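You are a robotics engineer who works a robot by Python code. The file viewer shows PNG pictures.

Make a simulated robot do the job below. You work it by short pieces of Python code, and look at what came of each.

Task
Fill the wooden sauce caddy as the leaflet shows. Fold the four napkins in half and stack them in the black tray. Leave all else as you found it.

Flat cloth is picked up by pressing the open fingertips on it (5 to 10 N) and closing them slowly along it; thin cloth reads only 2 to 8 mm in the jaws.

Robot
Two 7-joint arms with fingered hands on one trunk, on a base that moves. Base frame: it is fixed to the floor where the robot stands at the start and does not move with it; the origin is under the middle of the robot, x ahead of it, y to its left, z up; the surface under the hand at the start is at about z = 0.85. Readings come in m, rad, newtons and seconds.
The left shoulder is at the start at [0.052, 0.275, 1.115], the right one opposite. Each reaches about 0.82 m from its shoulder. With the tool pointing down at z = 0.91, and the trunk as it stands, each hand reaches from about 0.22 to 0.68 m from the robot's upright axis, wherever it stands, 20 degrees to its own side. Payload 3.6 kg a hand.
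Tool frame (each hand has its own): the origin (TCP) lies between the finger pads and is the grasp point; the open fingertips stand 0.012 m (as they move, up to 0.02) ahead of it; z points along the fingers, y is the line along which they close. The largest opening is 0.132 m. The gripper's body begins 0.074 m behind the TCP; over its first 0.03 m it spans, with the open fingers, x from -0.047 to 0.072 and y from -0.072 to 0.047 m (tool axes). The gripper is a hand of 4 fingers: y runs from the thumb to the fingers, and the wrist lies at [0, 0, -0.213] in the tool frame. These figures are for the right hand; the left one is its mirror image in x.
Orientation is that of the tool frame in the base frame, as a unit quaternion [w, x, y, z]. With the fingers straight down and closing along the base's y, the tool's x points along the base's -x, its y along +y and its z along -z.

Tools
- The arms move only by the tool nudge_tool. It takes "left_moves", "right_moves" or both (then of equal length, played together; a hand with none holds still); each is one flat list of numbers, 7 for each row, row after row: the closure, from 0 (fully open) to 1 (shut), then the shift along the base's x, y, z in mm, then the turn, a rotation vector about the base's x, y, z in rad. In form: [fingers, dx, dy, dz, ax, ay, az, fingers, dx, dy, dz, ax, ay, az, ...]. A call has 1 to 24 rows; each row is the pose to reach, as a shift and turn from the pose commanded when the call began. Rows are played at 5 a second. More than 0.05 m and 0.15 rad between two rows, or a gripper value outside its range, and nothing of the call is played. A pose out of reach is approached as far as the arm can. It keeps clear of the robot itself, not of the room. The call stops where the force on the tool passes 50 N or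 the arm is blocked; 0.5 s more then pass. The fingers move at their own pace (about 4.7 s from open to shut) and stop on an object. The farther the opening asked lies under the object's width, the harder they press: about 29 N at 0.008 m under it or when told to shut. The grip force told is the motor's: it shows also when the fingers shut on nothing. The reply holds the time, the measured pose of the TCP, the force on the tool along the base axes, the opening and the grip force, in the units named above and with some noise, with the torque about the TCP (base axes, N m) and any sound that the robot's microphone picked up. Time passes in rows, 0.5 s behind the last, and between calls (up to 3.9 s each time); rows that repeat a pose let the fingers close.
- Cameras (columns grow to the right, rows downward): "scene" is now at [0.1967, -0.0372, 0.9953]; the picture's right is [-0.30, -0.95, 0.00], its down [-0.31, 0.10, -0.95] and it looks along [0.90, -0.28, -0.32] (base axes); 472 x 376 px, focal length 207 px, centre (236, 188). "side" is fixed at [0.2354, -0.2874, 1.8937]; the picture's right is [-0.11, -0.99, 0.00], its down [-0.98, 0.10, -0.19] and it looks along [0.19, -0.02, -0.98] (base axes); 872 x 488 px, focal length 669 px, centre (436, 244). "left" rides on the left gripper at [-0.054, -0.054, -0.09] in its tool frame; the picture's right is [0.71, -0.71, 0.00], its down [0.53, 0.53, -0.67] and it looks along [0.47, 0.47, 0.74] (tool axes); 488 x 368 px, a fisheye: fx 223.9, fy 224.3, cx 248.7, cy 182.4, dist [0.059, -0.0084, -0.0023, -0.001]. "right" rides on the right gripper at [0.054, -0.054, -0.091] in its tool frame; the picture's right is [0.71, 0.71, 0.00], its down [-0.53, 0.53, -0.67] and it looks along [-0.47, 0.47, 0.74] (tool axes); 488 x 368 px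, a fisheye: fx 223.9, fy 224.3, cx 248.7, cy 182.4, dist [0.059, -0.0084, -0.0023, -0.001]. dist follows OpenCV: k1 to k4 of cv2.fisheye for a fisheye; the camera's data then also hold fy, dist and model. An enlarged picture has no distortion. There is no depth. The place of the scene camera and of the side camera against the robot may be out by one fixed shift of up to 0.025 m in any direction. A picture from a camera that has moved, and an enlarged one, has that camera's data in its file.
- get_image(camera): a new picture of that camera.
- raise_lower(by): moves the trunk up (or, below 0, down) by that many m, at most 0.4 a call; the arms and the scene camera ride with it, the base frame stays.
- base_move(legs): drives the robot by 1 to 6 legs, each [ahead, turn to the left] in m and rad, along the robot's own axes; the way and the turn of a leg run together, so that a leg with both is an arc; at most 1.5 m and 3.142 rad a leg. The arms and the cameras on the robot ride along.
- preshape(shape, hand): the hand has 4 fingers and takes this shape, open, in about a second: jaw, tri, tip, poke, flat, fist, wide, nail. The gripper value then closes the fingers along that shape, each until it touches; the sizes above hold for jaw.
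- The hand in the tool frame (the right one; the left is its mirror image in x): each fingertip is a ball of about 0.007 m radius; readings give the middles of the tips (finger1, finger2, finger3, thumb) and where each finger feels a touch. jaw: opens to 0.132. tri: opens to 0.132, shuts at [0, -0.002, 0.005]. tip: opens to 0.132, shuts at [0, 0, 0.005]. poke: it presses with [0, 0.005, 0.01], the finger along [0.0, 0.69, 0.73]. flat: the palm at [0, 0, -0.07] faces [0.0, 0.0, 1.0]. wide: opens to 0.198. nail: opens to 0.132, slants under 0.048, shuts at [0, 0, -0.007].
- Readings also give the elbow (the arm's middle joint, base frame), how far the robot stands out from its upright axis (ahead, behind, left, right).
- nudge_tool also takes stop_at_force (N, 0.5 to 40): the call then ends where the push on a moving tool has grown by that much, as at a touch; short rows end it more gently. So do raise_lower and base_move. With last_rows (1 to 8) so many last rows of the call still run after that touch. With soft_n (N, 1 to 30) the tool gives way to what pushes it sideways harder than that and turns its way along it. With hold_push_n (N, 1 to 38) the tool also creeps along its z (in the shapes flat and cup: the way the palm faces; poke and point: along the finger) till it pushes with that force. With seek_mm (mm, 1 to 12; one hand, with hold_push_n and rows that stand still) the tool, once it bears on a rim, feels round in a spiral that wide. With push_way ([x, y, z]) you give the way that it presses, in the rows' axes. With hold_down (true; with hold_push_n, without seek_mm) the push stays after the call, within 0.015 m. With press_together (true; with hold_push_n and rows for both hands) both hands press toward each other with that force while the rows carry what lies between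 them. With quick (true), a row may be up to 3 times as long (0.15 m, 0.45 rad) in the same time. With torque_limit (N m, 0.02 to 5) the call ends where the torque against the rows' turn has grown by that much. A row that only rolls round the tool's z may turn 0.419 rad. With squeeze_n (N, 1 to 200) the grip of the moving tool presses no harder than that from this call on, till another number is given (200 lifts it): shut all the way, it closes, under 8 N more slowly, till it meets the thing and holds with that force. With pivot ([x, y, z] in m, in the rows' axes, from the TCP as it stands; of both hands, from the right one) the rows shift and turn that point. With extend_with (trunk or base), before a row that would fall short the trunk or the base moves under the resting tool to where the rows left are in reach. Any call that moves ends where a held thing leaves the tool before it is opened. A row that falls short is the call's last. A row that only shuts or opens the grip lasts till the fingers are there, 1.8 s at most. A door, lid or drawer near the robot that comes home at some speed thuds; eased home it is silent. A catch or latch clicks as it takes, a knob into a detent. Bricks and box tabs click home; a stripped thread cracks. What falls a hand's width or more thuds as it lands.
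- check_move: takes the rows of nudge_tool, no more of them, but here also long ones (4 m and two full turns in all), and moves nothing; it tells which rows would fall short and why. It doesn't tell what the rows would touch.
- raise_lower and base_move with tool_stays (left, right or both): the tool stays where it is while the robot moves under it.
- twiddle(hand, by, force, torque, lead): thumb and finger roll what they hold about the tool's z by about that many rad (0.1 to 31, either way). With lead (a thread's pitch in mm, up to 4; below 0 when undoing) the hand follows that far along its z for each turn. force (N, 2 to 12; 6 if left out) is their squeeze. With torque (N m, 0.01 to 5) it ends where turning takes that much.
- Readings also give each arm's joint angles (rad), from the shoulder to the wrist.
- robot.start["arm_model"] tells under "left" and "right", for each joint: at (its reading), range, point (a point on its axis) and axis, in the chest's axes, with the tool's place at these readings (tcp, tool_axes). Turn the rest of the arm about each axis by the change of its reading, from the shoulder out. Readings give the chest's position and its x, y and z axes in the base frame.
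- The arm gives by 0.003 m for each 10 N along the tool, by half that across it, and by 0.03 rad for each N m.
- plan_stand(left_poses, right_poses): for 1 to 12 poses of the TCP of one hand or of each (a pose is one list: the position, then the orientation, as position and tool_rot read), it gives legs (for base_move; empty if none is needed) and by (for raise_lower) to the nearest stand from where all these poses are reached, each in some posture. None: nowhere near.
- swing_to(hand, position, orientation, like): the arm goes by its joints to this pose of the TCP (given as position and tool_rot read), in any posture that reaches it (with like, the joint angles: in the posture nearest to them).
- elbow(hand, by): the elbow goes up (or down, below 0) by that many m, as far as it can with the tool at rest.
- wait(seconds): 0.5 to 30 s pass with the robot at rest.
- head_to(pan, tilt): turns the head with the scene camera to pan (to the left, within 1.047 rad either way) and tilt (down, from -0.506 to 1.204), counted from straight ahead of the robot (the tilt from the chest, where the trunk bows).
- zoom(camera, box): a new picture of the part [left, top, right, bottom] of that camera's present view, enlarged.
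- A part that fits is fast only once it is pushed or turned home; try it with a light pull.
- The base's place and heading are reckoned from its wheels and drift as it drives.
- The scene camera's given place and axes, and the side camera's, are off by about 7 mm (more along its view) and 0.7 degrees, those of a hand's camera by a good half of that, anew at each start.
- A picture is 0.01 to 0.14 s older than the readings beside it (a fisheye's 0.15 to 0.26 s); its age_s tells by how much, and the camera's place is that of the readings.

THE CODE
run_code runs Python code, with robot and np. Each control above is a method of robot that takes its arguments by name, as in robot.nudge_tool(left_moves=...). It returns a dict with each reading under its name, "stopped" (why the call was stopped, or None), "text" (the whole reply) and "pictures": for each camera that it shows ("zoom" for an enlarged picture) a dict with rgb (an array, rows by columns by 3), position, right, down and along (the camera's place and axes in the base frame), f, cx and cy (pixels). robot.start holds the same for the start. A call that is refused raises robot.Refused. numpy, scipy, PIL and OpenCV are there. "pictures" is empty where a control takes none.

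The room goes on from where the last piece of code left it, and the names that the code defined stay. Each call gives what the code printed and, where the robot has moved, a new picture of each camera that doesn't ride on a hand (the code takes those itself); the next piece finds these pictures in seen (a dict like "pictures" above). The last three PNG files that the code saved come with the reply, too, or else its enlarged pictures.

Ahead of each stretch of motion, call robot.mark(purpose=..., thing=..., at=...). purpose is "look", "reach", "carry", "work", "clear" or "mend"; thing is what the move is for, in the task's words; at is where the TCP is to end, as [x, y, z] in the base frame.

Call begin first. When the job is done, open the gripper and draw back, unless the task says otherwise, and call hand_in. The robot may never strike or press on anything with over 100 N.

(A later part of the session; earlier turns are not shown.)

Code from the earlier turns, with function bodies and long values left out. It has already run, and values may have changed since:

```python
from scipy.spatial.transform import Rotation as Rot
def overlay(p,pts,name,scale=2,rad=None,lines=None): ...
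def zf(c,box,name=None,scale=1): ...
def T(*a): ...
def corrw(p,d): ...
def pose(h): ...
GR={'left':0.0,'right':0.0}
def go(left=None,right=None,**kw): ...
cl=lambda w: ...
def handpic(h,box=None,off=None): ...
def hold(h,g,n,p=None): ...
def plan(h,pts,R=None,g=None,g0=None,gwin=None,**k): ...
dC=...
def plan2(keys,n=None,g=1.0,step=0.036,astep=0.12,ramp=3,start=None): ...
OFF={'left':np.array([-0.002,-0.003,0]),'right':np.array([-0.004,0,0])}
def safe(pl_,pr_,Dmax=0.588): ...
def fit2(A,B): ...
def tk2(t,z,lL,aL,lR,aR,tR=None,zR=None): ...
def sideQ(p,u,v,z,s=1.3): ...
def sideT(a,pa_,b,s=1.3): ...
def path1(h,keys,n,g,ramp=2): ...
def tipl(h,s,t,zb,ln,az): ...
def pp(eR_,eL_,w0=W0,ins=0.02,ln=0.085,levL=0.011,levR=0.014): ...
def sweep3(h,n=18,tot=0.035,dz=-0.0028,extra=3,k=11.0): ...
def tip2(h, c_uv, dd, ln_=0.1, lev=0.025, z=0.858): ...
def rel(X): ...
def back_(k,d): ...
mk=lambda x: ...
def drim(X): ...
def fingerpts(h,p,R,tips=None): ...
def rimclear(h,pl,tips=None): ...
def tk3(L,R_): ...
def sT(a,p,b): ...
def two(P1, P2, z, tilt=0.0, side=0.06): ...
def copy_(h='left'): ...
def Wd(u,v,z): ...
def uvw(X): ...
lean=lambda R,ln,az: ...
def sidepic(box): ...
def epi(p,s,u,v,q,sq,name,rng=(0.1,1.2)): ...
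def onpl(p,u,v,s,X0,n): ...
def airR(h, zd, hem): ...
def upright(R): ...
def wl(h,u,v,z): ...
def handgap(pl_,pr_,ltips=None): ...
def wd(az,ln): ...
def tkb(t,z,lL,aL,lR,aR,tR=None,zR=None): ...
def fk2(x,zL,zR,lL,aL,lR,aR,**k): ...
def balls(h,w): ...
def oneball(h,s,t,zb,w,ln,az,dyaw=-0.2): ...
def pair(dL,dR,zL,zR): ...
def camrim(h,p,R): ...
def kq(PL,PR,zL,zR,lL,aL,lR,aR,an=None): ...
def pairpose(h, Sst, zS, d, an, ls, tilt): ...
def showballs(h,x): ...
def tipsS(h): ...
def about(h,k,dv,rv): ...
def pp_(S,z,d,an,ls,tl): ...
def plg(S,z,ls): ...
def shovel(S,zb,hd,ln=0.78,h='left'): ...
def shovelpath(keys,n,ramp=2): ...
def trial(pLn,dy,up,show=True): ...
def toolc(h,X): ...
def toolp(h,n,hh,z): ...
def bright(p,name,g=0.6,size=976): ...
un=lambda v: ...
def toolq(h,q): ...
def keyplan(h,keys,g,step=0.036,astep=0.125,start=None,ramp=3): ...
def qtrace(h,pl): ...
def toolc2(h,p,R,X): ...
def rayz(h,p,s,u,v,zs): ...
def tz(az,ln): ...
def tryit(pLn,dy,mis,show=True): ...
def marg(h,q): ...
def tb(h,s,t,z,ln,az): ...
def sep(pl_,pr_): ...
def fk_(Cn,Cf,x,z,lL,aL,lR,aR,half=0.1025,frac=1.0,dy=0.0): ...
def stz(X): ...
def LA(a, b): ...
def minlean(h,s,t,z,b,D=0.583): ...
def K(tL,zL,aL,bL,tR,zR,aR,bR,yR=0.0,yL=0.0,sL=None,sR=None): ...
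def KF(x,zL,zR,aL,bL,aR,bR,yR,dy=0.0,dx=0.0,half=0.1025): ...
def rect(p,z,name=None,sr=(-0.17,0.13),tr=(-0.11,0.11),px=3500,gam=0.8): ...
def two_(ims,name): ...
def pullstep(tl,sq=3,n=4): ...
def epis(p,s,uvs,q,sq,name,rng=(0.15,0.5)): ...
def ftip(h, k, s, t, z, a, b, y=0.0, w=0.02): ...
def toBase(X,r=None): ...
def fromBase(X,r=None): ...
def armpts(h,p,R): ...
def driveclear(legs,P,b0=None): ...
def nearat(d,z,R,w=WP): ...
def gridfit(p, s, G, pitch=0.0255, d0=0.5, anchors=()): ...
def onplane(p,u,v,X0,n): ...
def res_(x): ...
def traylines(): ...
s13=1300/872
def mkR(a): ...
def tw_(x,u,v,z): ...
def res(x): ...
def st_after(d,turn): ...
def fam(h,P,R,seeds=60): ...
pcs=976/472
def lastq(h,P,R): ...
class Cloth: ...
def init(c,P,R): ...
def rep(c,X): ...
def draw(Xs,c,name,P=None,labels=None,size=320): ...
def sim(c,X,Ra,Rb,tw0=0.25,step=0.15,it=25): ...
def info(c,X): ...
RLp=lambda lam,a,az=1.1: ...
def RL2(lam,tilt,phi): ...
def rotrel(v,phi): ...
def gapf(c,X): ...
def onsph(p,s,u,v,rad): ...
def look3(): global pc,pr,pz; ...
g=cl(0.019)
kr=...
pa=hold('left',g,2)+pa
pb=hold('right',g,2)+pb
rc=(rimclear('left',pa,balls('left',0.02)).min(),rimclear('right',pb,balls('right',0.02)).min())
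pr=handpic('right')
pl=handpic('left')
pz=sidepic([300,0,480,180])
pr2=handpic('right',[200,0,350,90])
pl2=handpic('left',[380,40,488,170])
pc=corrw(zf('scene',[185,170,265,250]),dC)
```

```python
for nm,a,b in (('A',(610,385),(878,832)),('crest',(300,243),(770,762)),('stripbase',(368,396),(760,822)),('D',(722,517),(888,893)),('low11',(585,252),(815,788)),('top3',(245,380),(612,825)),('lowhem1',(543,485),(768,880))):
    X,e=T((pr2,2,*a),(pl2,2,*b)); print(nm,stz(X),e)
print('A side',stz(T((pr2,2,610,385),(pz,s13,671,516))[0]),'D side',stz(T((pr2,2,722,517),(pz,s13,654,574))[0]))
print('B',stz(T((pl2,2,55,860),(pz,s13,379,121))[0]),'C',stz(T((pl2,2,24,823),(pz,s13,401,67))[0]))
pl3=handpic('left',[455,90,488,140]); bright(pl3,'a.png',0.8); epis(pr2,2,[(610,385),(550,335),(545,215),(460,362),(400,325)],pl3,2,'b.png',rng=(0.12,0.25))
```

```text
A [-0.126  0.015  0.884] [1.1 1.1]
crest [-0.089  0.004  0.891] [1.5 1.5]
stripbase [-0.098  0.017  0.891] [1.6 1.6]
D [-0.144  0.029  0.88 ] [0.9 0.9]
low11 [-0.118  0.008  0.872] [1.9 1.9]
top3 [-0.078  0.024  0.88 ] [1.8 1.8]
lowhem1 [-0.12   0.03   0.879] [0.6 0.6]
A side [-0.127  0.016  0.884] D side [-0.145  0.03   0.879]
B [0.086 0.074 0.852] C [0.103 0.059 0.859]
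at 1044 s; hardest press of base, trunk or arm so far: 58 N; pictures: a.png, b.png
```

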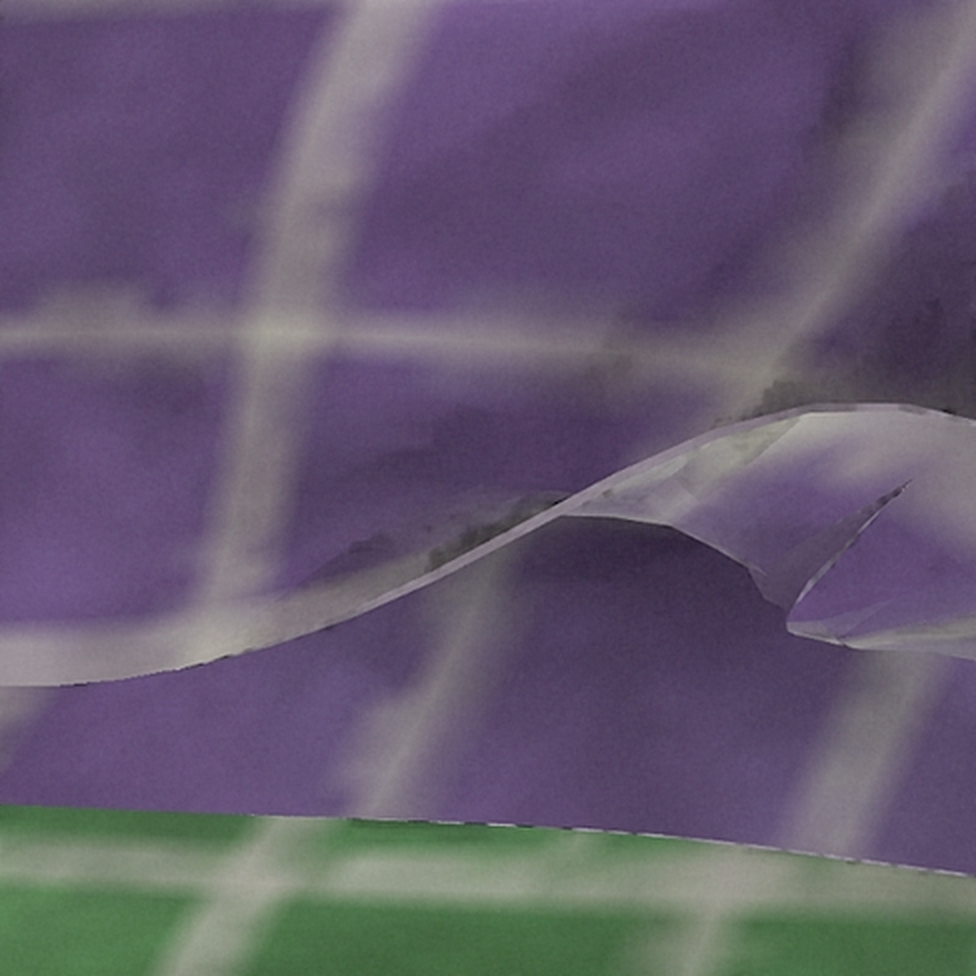

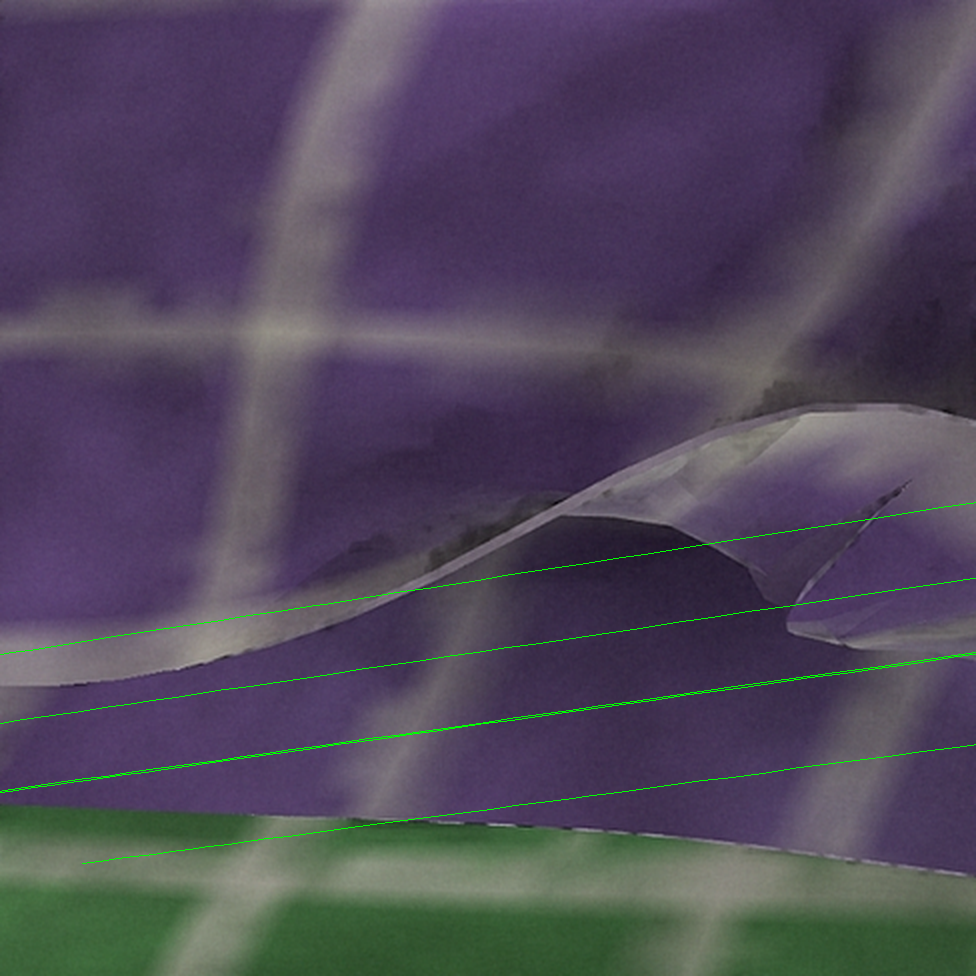

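```python
wB=0.05; gB=cl(wB)
for a,b,y in ((0.25,0.42,0.0),(0.2,0.36,0.0),(0.3,0.36,0.3),(0.22,0.4,-0.3)):
    way=[(-0.110,0.000,0.925),(-0.110,-0.002,0.895),(-0.111,-0.002,0.880),(-0.128,0.004,0.881),(-0.132,0.018,0.885),(-0.132,0.034,0.892),(-0.128,0.042,0.93)]
    keys=[ftip('right',0,*w_,a,b,y,wB) for w_ in way]
    pb=keyplan('right',keys,gB,step=0.009,astep=0.08); tips=balls('right',wB)
    print(a,b,y,len(pb),rimclear('right',pb,tips).min(),[stz(keys[2][0]+OFF['right']+keys[2][1].apply(x)).tolist() for x in tips]); safe(None,pb[:24]); print(handgap(hold('left',GR['left'],len(pb)),pb).min())
```

```text
0.25 0.42 0.0 27 0.009 [[-0.111, -0.002, 0.88], [-0.113, 0.039, 0.898], [-0.07, 0.037, 0.909], [-0.067, -0.004, 0.891]]
right Dmax 0.587 q2min 0.06 clear [0.106 0.088 0.176 0.116] g 0.62 0.62
every row is in reach
0.089
0.2 0.36 0.0 27 0.01 [[-0.111, -0.002, 0.88], [-0.113, 0.04, 0.896], [-0.068, 0.039, 0.905], [-0.067, -0.004, 0.889]]
right Dmax 0.597 q2min -0.05 clear [0.107 0.088 0.176 0.112] g 0.62 0.62
every row is in reach
0.083
0.3 0.36 0.3 26 0.002 [[-0.111, -0.002, 0.88], [-0.126, 0.039, 0.891], [-0.086, 0.049, 0.908], [-0.07, 0.008, 0.897]]
right Dmax 0.569 q2min 0.12 clear [0.09  0.082 0.177 0.1  ] g 0.62 0.62
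every row is in reach
0.1
0.22 0.4 -0.3 28 0.009 [[-0.111, -0.002, 0.88], [-0.1, 0.037, 0.9], [-0.057, 0.023, 0.904], [-0.068, -0.016, 0.884]]
right Dmax 0.598 q2min -0.04 clear [0.11  0.088 0.165 0.118] g 0.62 0.62
every row is in reach
0.083
at 1044 s; hardest press of base, trunk or arm so far: 58 N; pictures: scene, side
```

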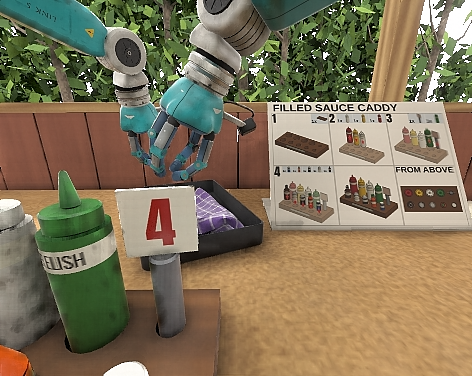

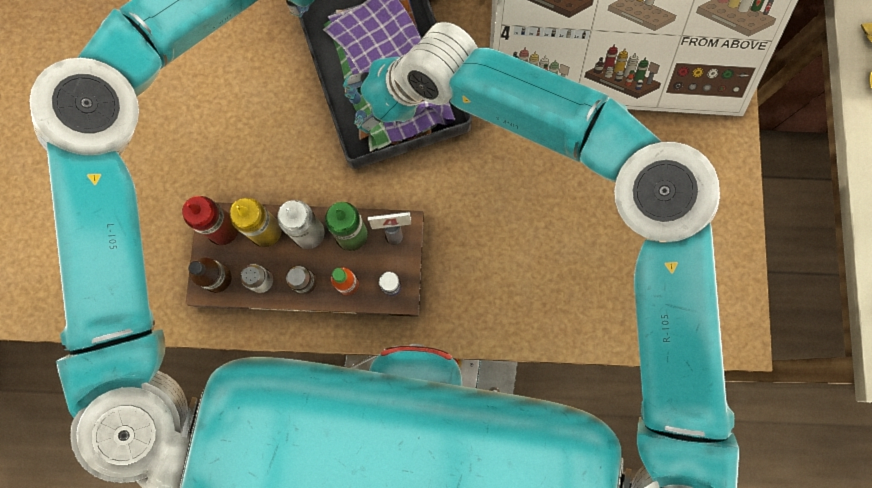

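```python
a,b,y=0.29,0.44,0.05
keys=[ftip('right',0,*w_,a,b,y,wB) for w_ in [(-0.113,0.005,0.94),(-0.111,-0.002,0.902)]]
pb=keyplan('right',keys,gB,step=0.016,astep=0.08)
if safe(None,pb):
    robot.mark(purpose='mend',thing='purple napkin (smooth the pleat)',at=list(keys[-1][0].round(3)))
    r=go(None,pb)
    pr=handpic('right'); pr2=handpic('right',[190,20,370,200]); pl2=handpic('left',[380,40,488,170]); pc=corrw(zf('scene',[185,170,265,250]),dC)
    p,R=pose('right'); F0=p+OFF['right']+R.apply(r['right_fingertips'][0]); print(stz(F0))
    overlay(pr2,[F0-[0,0,0.022]],'a.png',2,rad=0.008); bright(pl2,'b.png',0.8); bright(pc,'c.png',0.7)
```

```text
right Dmax 0.574 q2min 0.14 clear [0.111 0.09  0.178 0.144] g 0.62 0.62
every row is in reach
right t 1045.8 pos [0.6785, -0.2236, 0.9217] zdir [ 0.15   0.482 -0.863] yaw 1.143 F [-0.4, -0.4, -0.5] w 0.0514 grip 0.0 q [1.623, 0.152, -1.63, 0.843, -1.011, 0.843, 1.061]
right joints allow a turn about the tool's z of: [2.094, -4.014]
hardest press of base, trunk or arm so far: 58 N
stops so far: 2
[-0.111 -0.002  0.901]
at 1046 s; hardest press of base, trunk or arm so far: 58 N; pictures: scene, side, a.png, b.png, c.png
```

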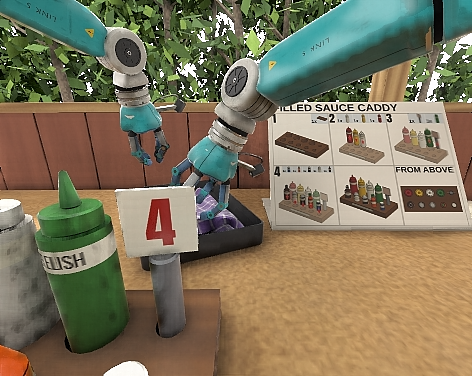

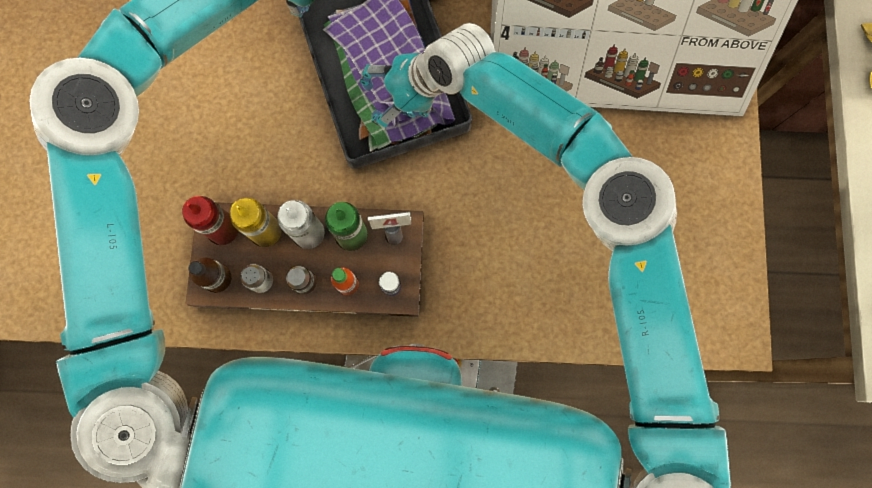

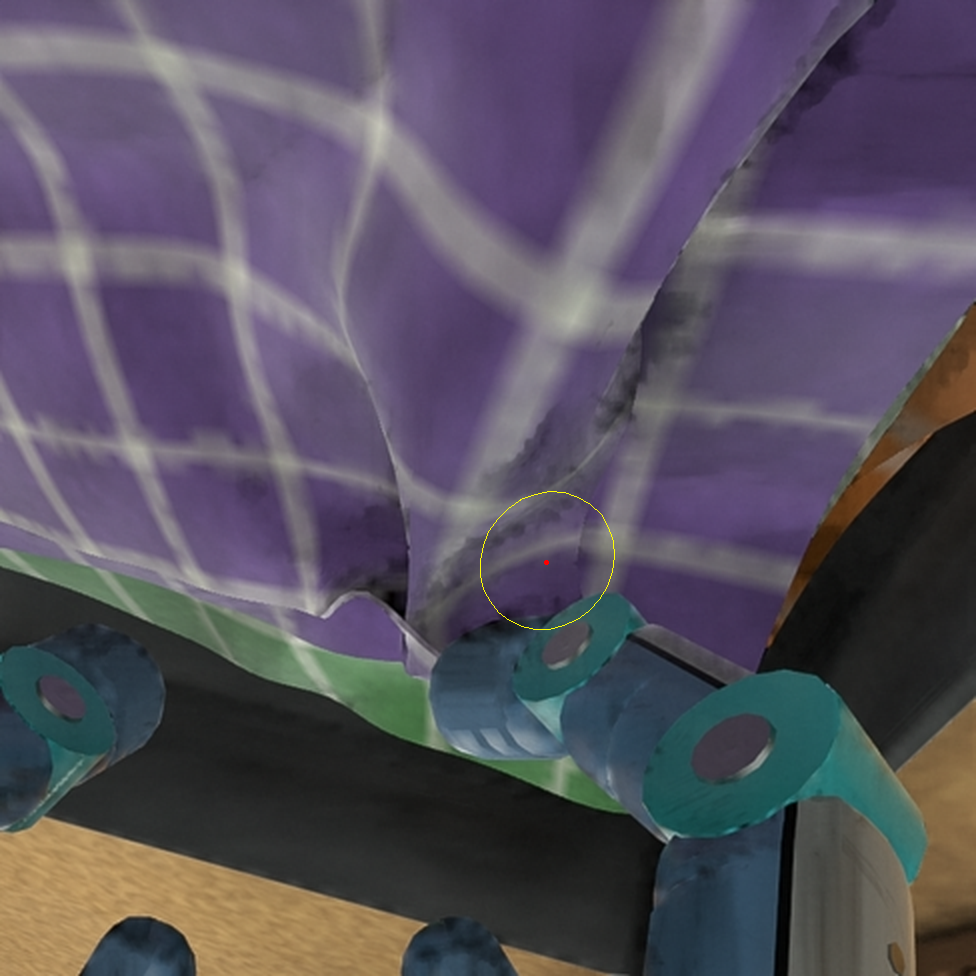

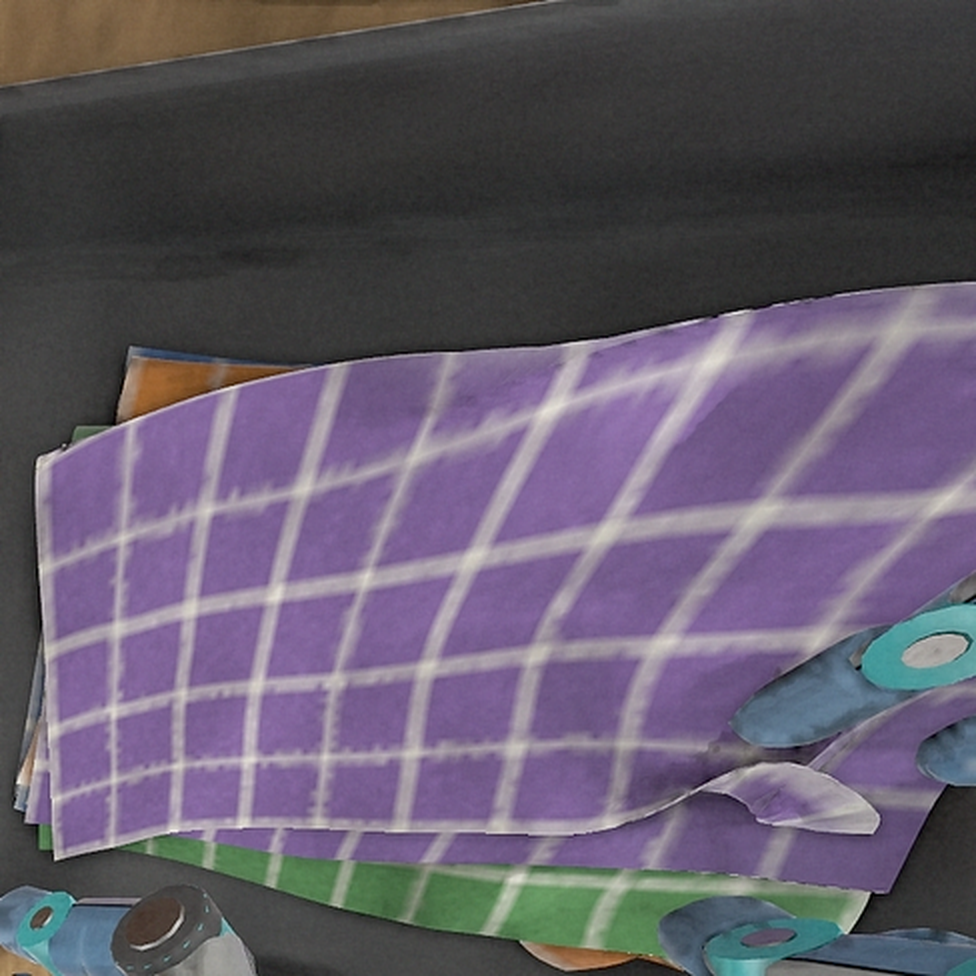

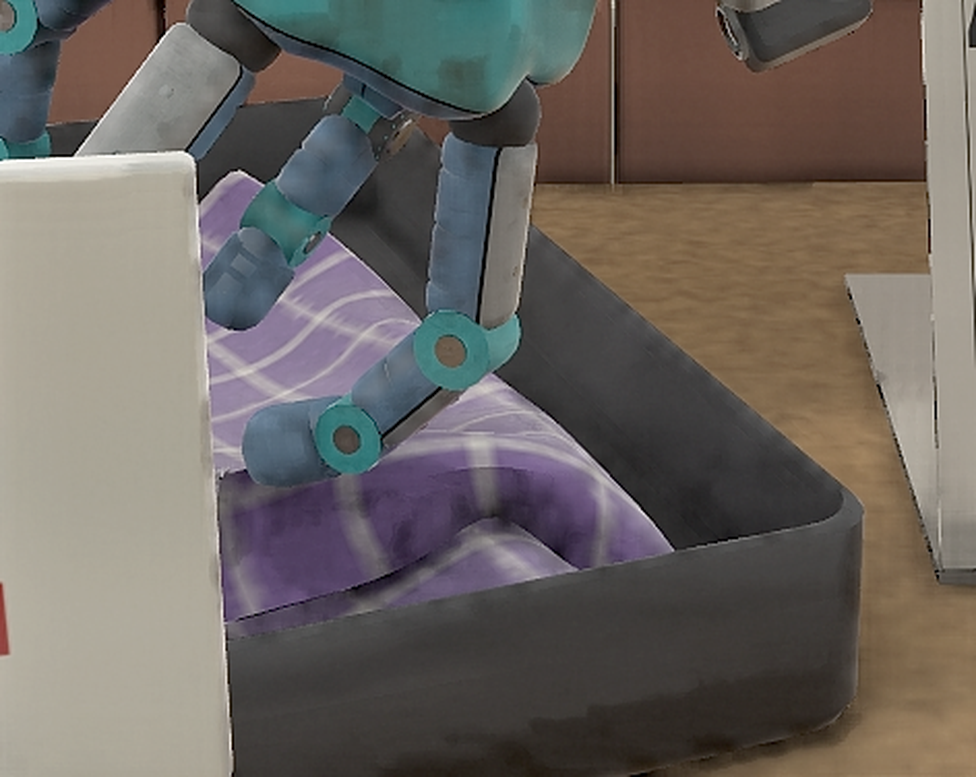

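```python
pz=sidepic([365,95,455,160]); epis(pr2,2,[(610,545),(655,408),(718,232),(875,428),(570,305),(465,510),(580,545)],pz,s13,'a.png',rng=(0.08,0.2)); print(T((pr2,2,570,305),(pc,pcs,480,465)))
epis(pr2,2,[(655,408),(718,232),(570,305),(465,510),(378,130)],pc,pcs,'b.png',rng=(0.08,0.2))
```

```text
(array([ 0.6775, -0.2833,  0.8897]), array([0.8, 0.8]))
at 1046 s; hardest press of base, trunk or arm so far: 58 N; pictures: a.png, b.png
```

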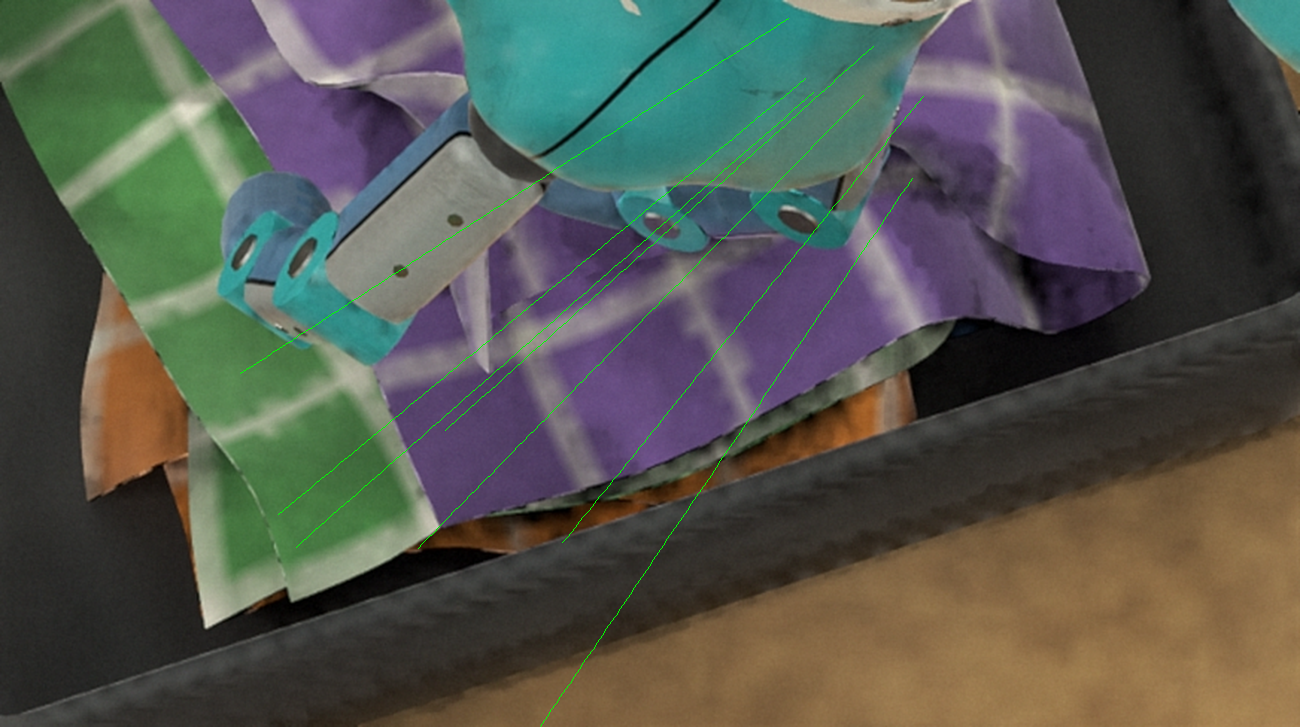

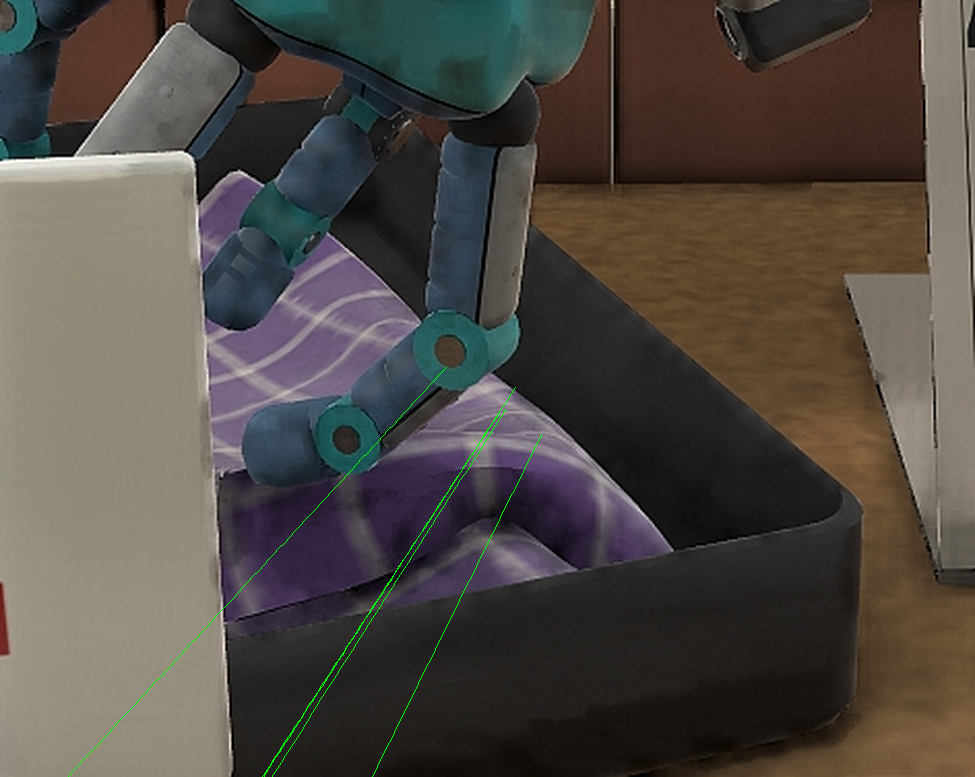

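```python
way=[(-0.107,-0.001,0.881),(-0.124,0.006,0.8825),(-0.131,0.022,0.887),(-0.131,0.036,0.895),(-0.125,0.04,0.945)]
keys=[ftip('right',0,*w_,a,b,y,wB) for w_ in way]
pb=keyplan('right',keys,gB,step=0.0075,astep=0.08); print(len(pb),rimclear('right',pb).min())
if safe(None,pb):
    robot.mark(purpose='mend',thing='purple napkin (smooth the pleat)',at=list(keys[-1][0].round(3)))
    r=go(None,pb)
    pr2=handpic('right',[190,0,370,150]); pl2=handpic('left',[380,40,488,170]); pc=corrw(zf('scene',[185,170,265,250]),dC)
    bright(pr2,'a.png',0.8); bright(pl2,'b.png',0.8); bright(pc,'c.png',0.7)
```

```text
20 0.01
right Dmax 0.581 q2min 0.09 clear [0.104 0.093 0.179 0.113] g 0.62 0.62
every row is in reach
right t 1050.2 pos [0.6519, -0.1873, 0.9649] zdir [ 0.149  0.484 -0.862] yaw 1.143 F [-0.4, -0.3, -0.8] w 0.0514 grip 0.1 q [1.74, 0.168, -1.641, 0.99, -1.021, 0.82, 1.236]
right joints allow a turn about the tool's z of: [1.92, -4.189]
hardest press of base, trunk or arm so far: 58 N
stops so far: 2
at 1050 s; hardest press of base, trunk or arm so far: 58 N; pictures: scene, side, a.png, b.png, c.png
```

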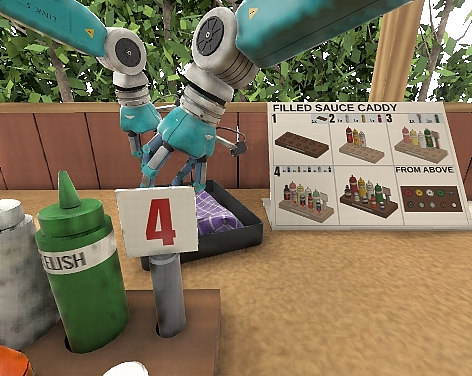

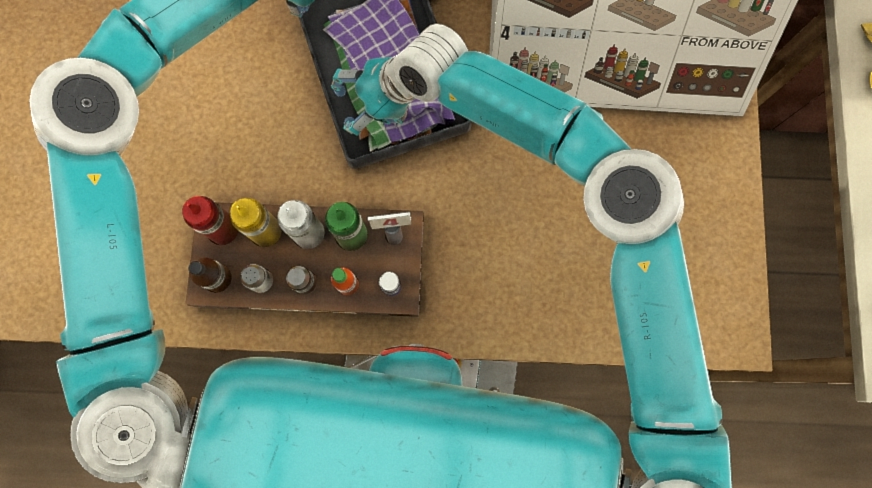

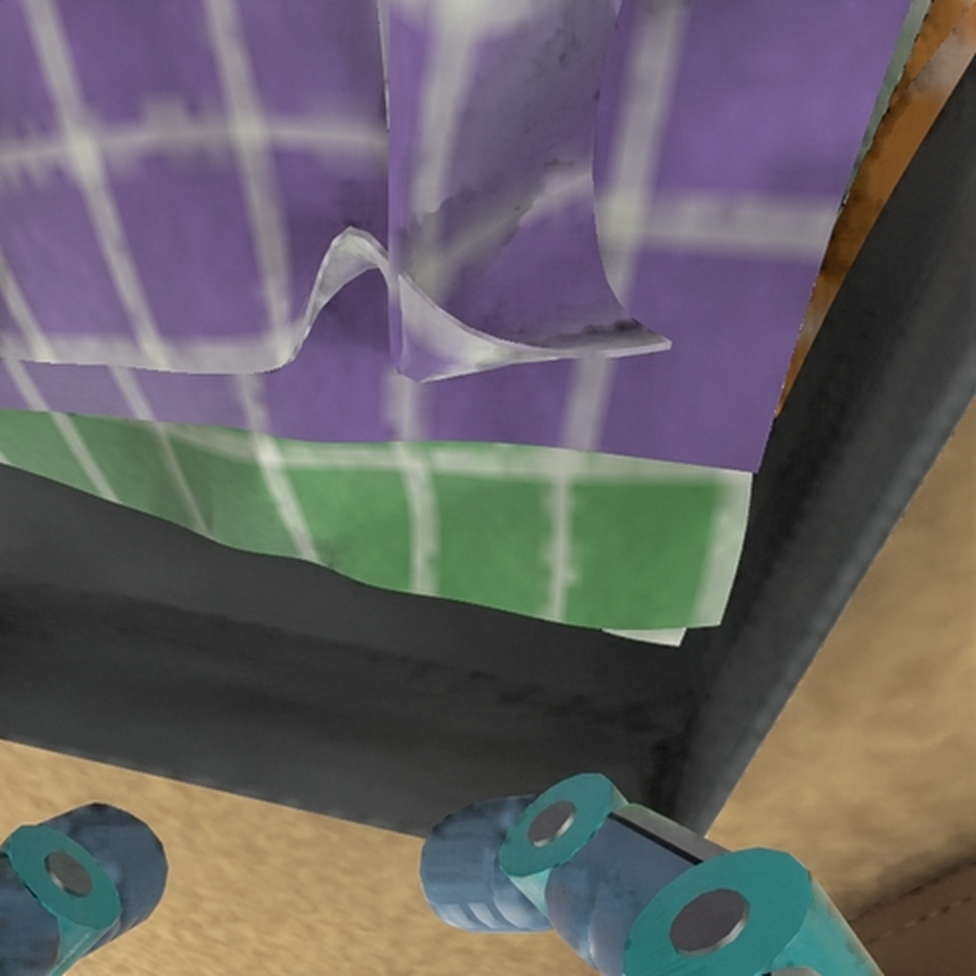

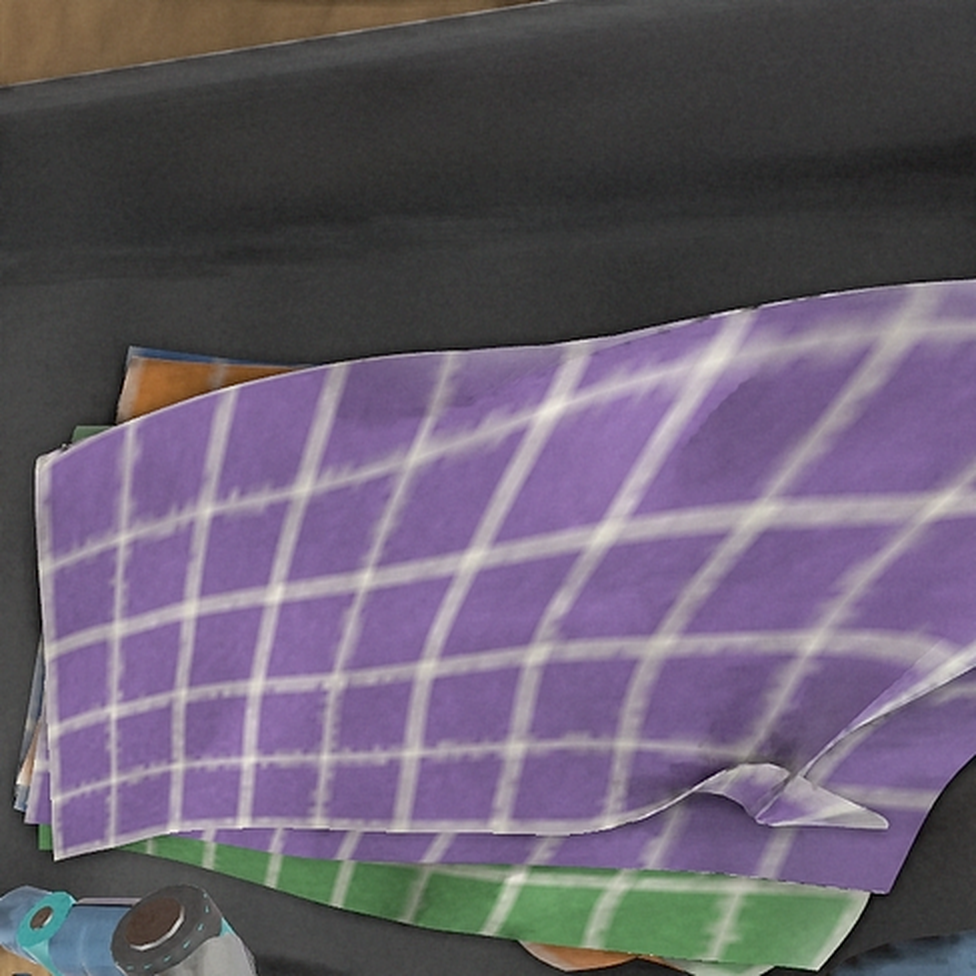

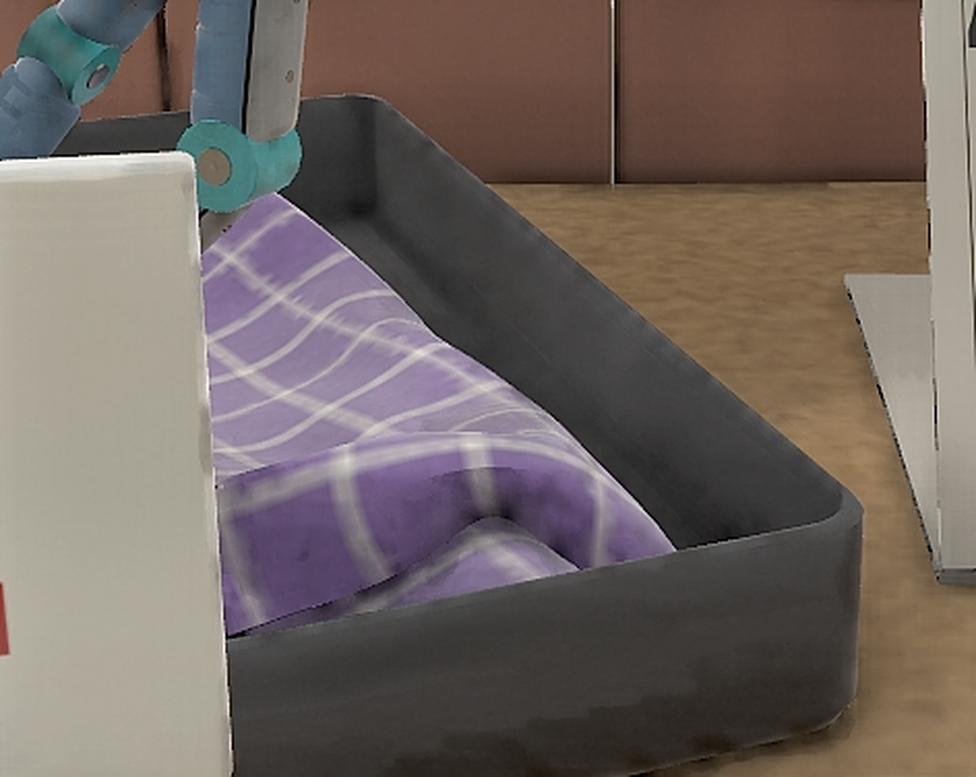

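```python
a,b,y=0.35,0.42,0.1
way=[(-0.095,-0.004,0.925),(-0.086,-0.014,0.897),(-0.087,-0.008,0.8875),(-0.100,0.014,0.8865),(-0.118,0.031,0.888),(-0.126,0.044,0.895),(-0.122,0.048,0.945)]
keys=[ftip('right',0,*w_,a,b,y,wB) for w_ in way]
pb=keyplan('right',keys,gB,step=0.0095,astep=0.08); print(len(pb),rimclear('right',pb).min(),handgap(hold('left',GR['left'],len(pb)),pb).min())
if len(pb)<=24 and safe(None,pb) and rimclear('right',pb).min()>0.003:
    robot.mark(purpose='mend',thing='purple napkin (smooth the pleat)',at=list(keys[-1][0].round(3)))
    r=go(None,pb)
    pr2=handpic('right',[190,0,370,150]); pl2=handpic('left',[380,40,488,170]); pc=corrw(zf('scene',[185,170,265,250]),dC)
    bright(pr2,'a.png',0.8); bright(pl2,'b.png',0.8); bright(pc,'c.png',0.7)
```

```text
26 0.014 0.087
at 1050 s; hardest press of base, trunk or arm so far: 58 N; pictures: none, as the robot has not moved
```

```python
pb=keyplan('right',keys,gB,step=0.011,astep=0.08); print(len(pb),rimclear('right',pb).min())
if len(pb)<=24 and safe(None,pb) and rimclear('right',pb).min()>0.003:
    robot.mark(purpose='mend',thing='purple napkin (smooth the pleat)',at=list(keys[-1][0].round(3)))
    r=go(None,pb)
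    pr2=handpic('right',[190,0,370,150]); pl2=handpic('left',[380,40,488,170]); pc=corrw(zf('scene',[185,170,265,250]),dC)
    bright(pr2,'a.png',0.8); bright(pl2,'b.png',0.8); bright(pc,'c.png',0.7)
```

```text
23 0.015
right Dmax 0.586 q2min 0.06 clear [0.096 0.089 0.175 0.102] g 0.62 0.62
every row is in reach
right t 1055.3 pos [0.651, -0.1783, 0.966] zdir [ 0.201  0.475 -0.857] yaw 1.17 F [-0.3, -0.3, -0.7] w 0.0514 grip 0.1 q [1.766, 0.166, -1.67, 1.04, -1.077, 0.752, 1.269]
right joints allow a turn about the tool's z of: [1.92, -4.363]
hardest press of base, trunk or arm so far: 58 N
stops so far: 2
at 1055 s; hardest press of base, trunk or arm so far: 58 N; pictures: scene, side, a.png, b.png, c.png
```

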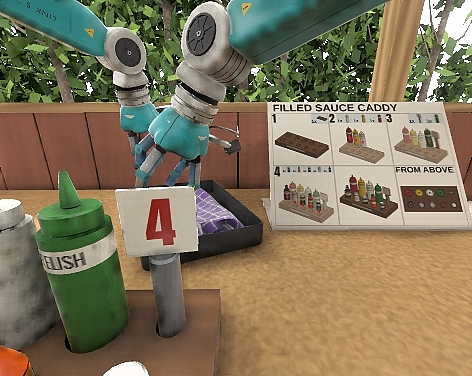

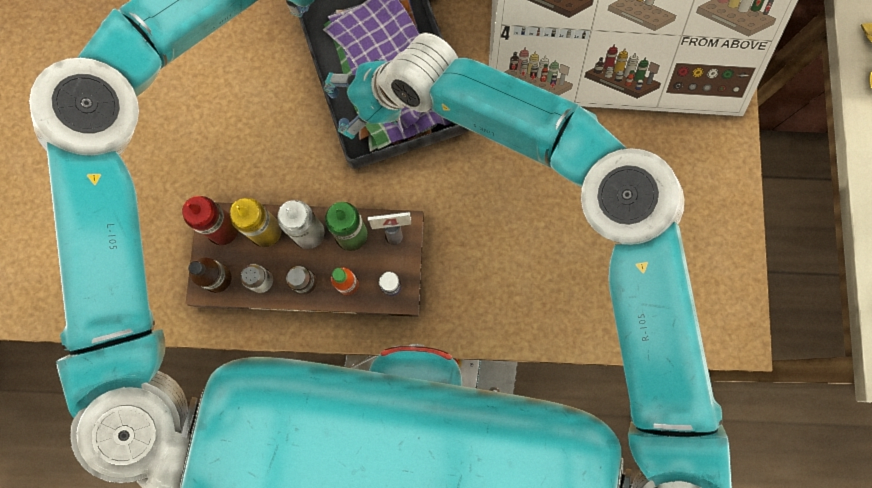

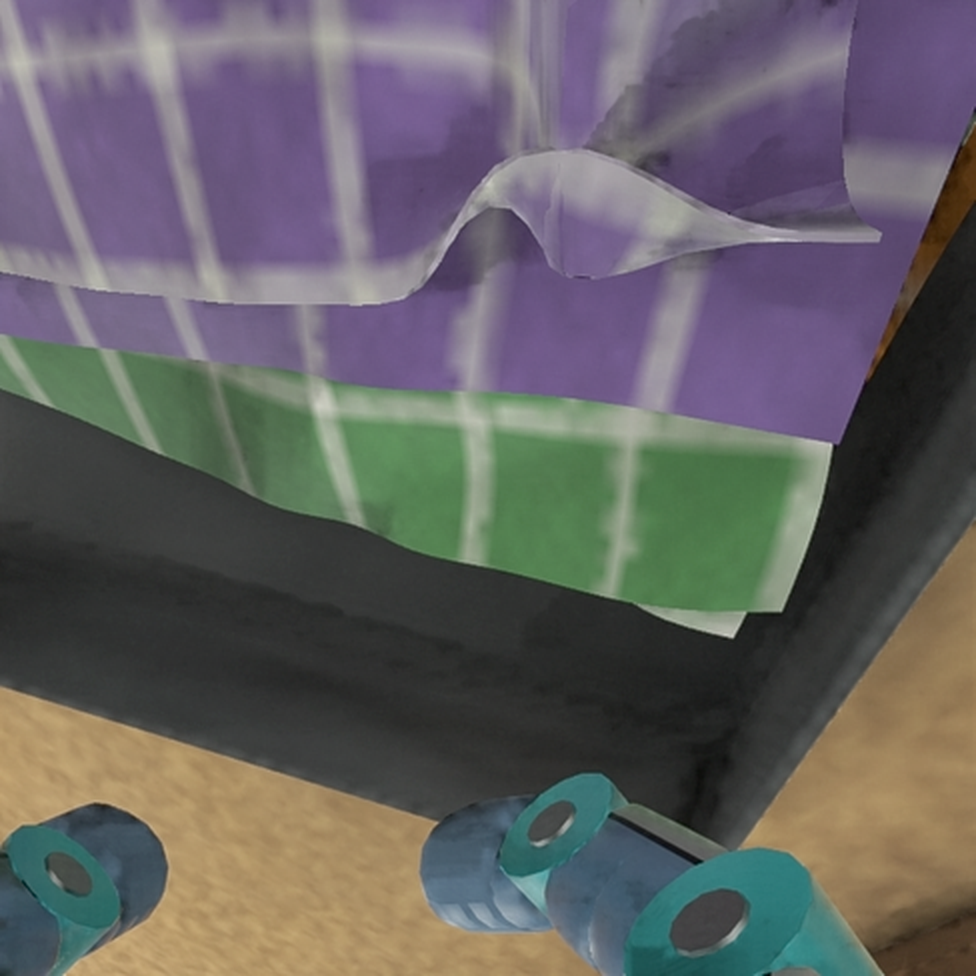

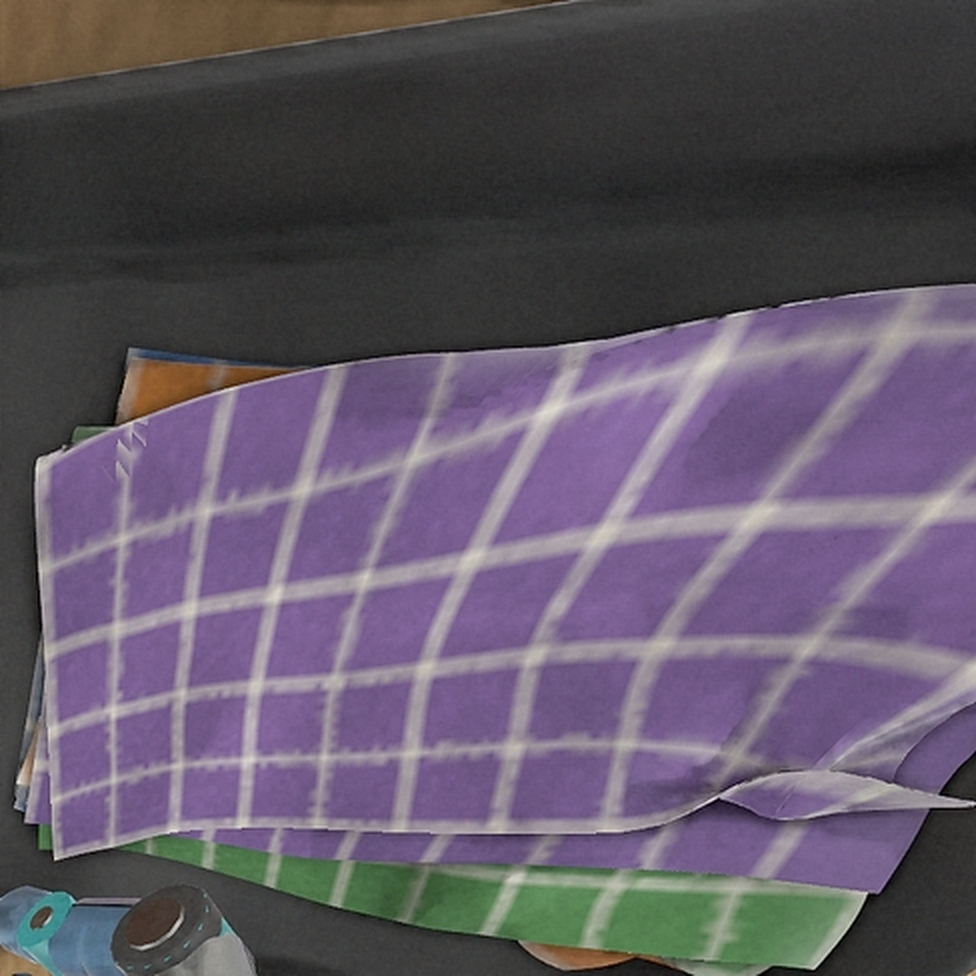

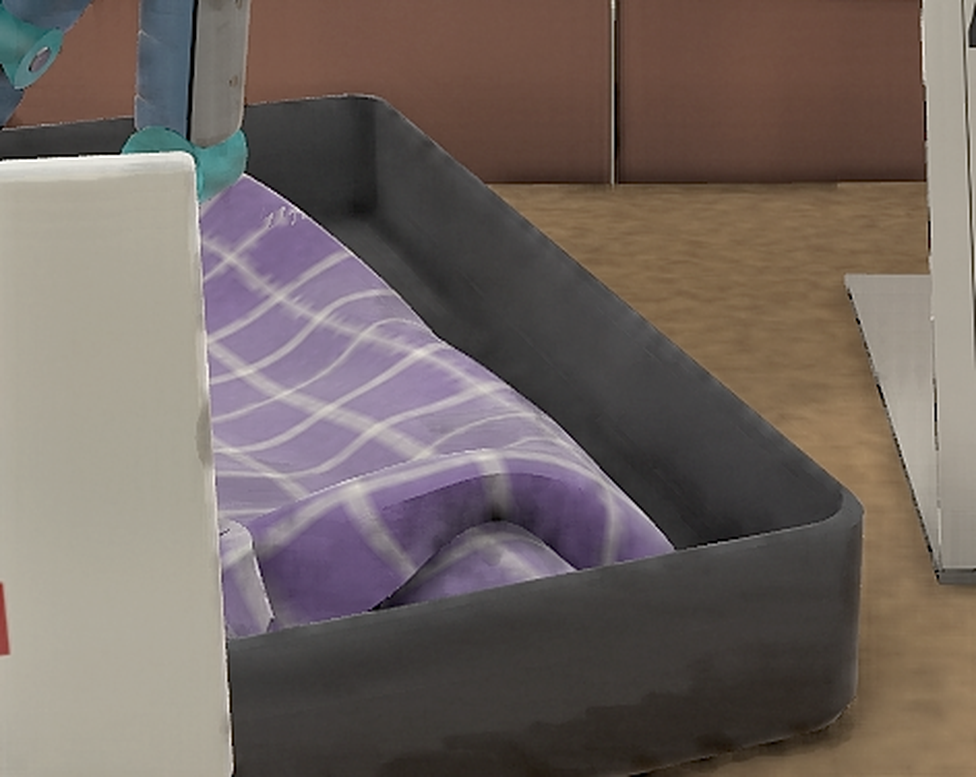

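```python
for nm,a_,b_ in (('A',(880,238),(972,805)),('crest',(570,150),(812,771)),('D',(838,443),(877,893))):
    X,e=T((pr2,2,*a_),(pl2,2,*b_)); print(nm,stz(X),e)
pL,RL_=pose('left'); pR,RR_=pose('right')
EL=fromBase([0.46,0.30,1.20]); ER=fromBase([0.44,-0.24,1.17])
pa=plan('left',[pL+[-0.03,0.03,0.13],EL],RL_,0.0,step=0.03,rad_=0.08); pb=plan('right',[pR+[-0.01,-0.02,0.14],ER],Rot.from_rotvec([0,0,-0.3])*RR_,0.0,step=0.03,rad_=0.08)
n=max(len(pa),len(pb)); pa=plan('left',[pL+[-0.03,0.03,0.13],EL],RL_,0.0,n=n,rad_=0.08); pb=plan('right',[pR+[-0.01,-0.02,0.14],ER],Rot.from_rotvec([0,0,-0.3])*RR_,0.0,n=n,rad_=0.08)
print(n,handgap(pa,pb),uvw(EL),uvw(ER)); print(safe(pa,pb)); print(qtrace('left',pa)[-1].round(2),qtrace('right',pb)[:,5].round(2))
```

```text
A [-0.136  0.006  0.884] [0.8 0.8]
crest [-0.103  0.004  0.885] [1. 1.]
D [-0.144  0.029  0.879] [0.4 0.4]
20 [0.093 0.091 0.089 0.089 0.092 0.104 0.123 0.148 0.165 0.186 0.208 0.231 0.256 0.282 0.309 0.338 0.367 0.393 0.41  0.418] [0.62  0.022] [ 0.541 -0.513]
left Dmax 0.546 q2min 0.76 clear [0.217 0.187 0.285 0.169] g 0.0 0.0
right Dmax 0.549 q2min 0.17 clear [0.103 0.092 0.177 0.14 ] g 0.0 0.0
every row is in reach
True
[ 2.22  1.42 -1.75  1.93 -1.29  1.39 -0.87  0.    0.  ] [0.76 0.77 0.79 0.82 0.84 0.86 0.86 0.85 0.84 0.84 0.84 0.85 0.87 0.89 0.92 0.95 0.98 1.02 1.04 1.05]
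at 1055 s; hardest press of base, trunk or arm so far: 58 N; pictures: scene, side
```

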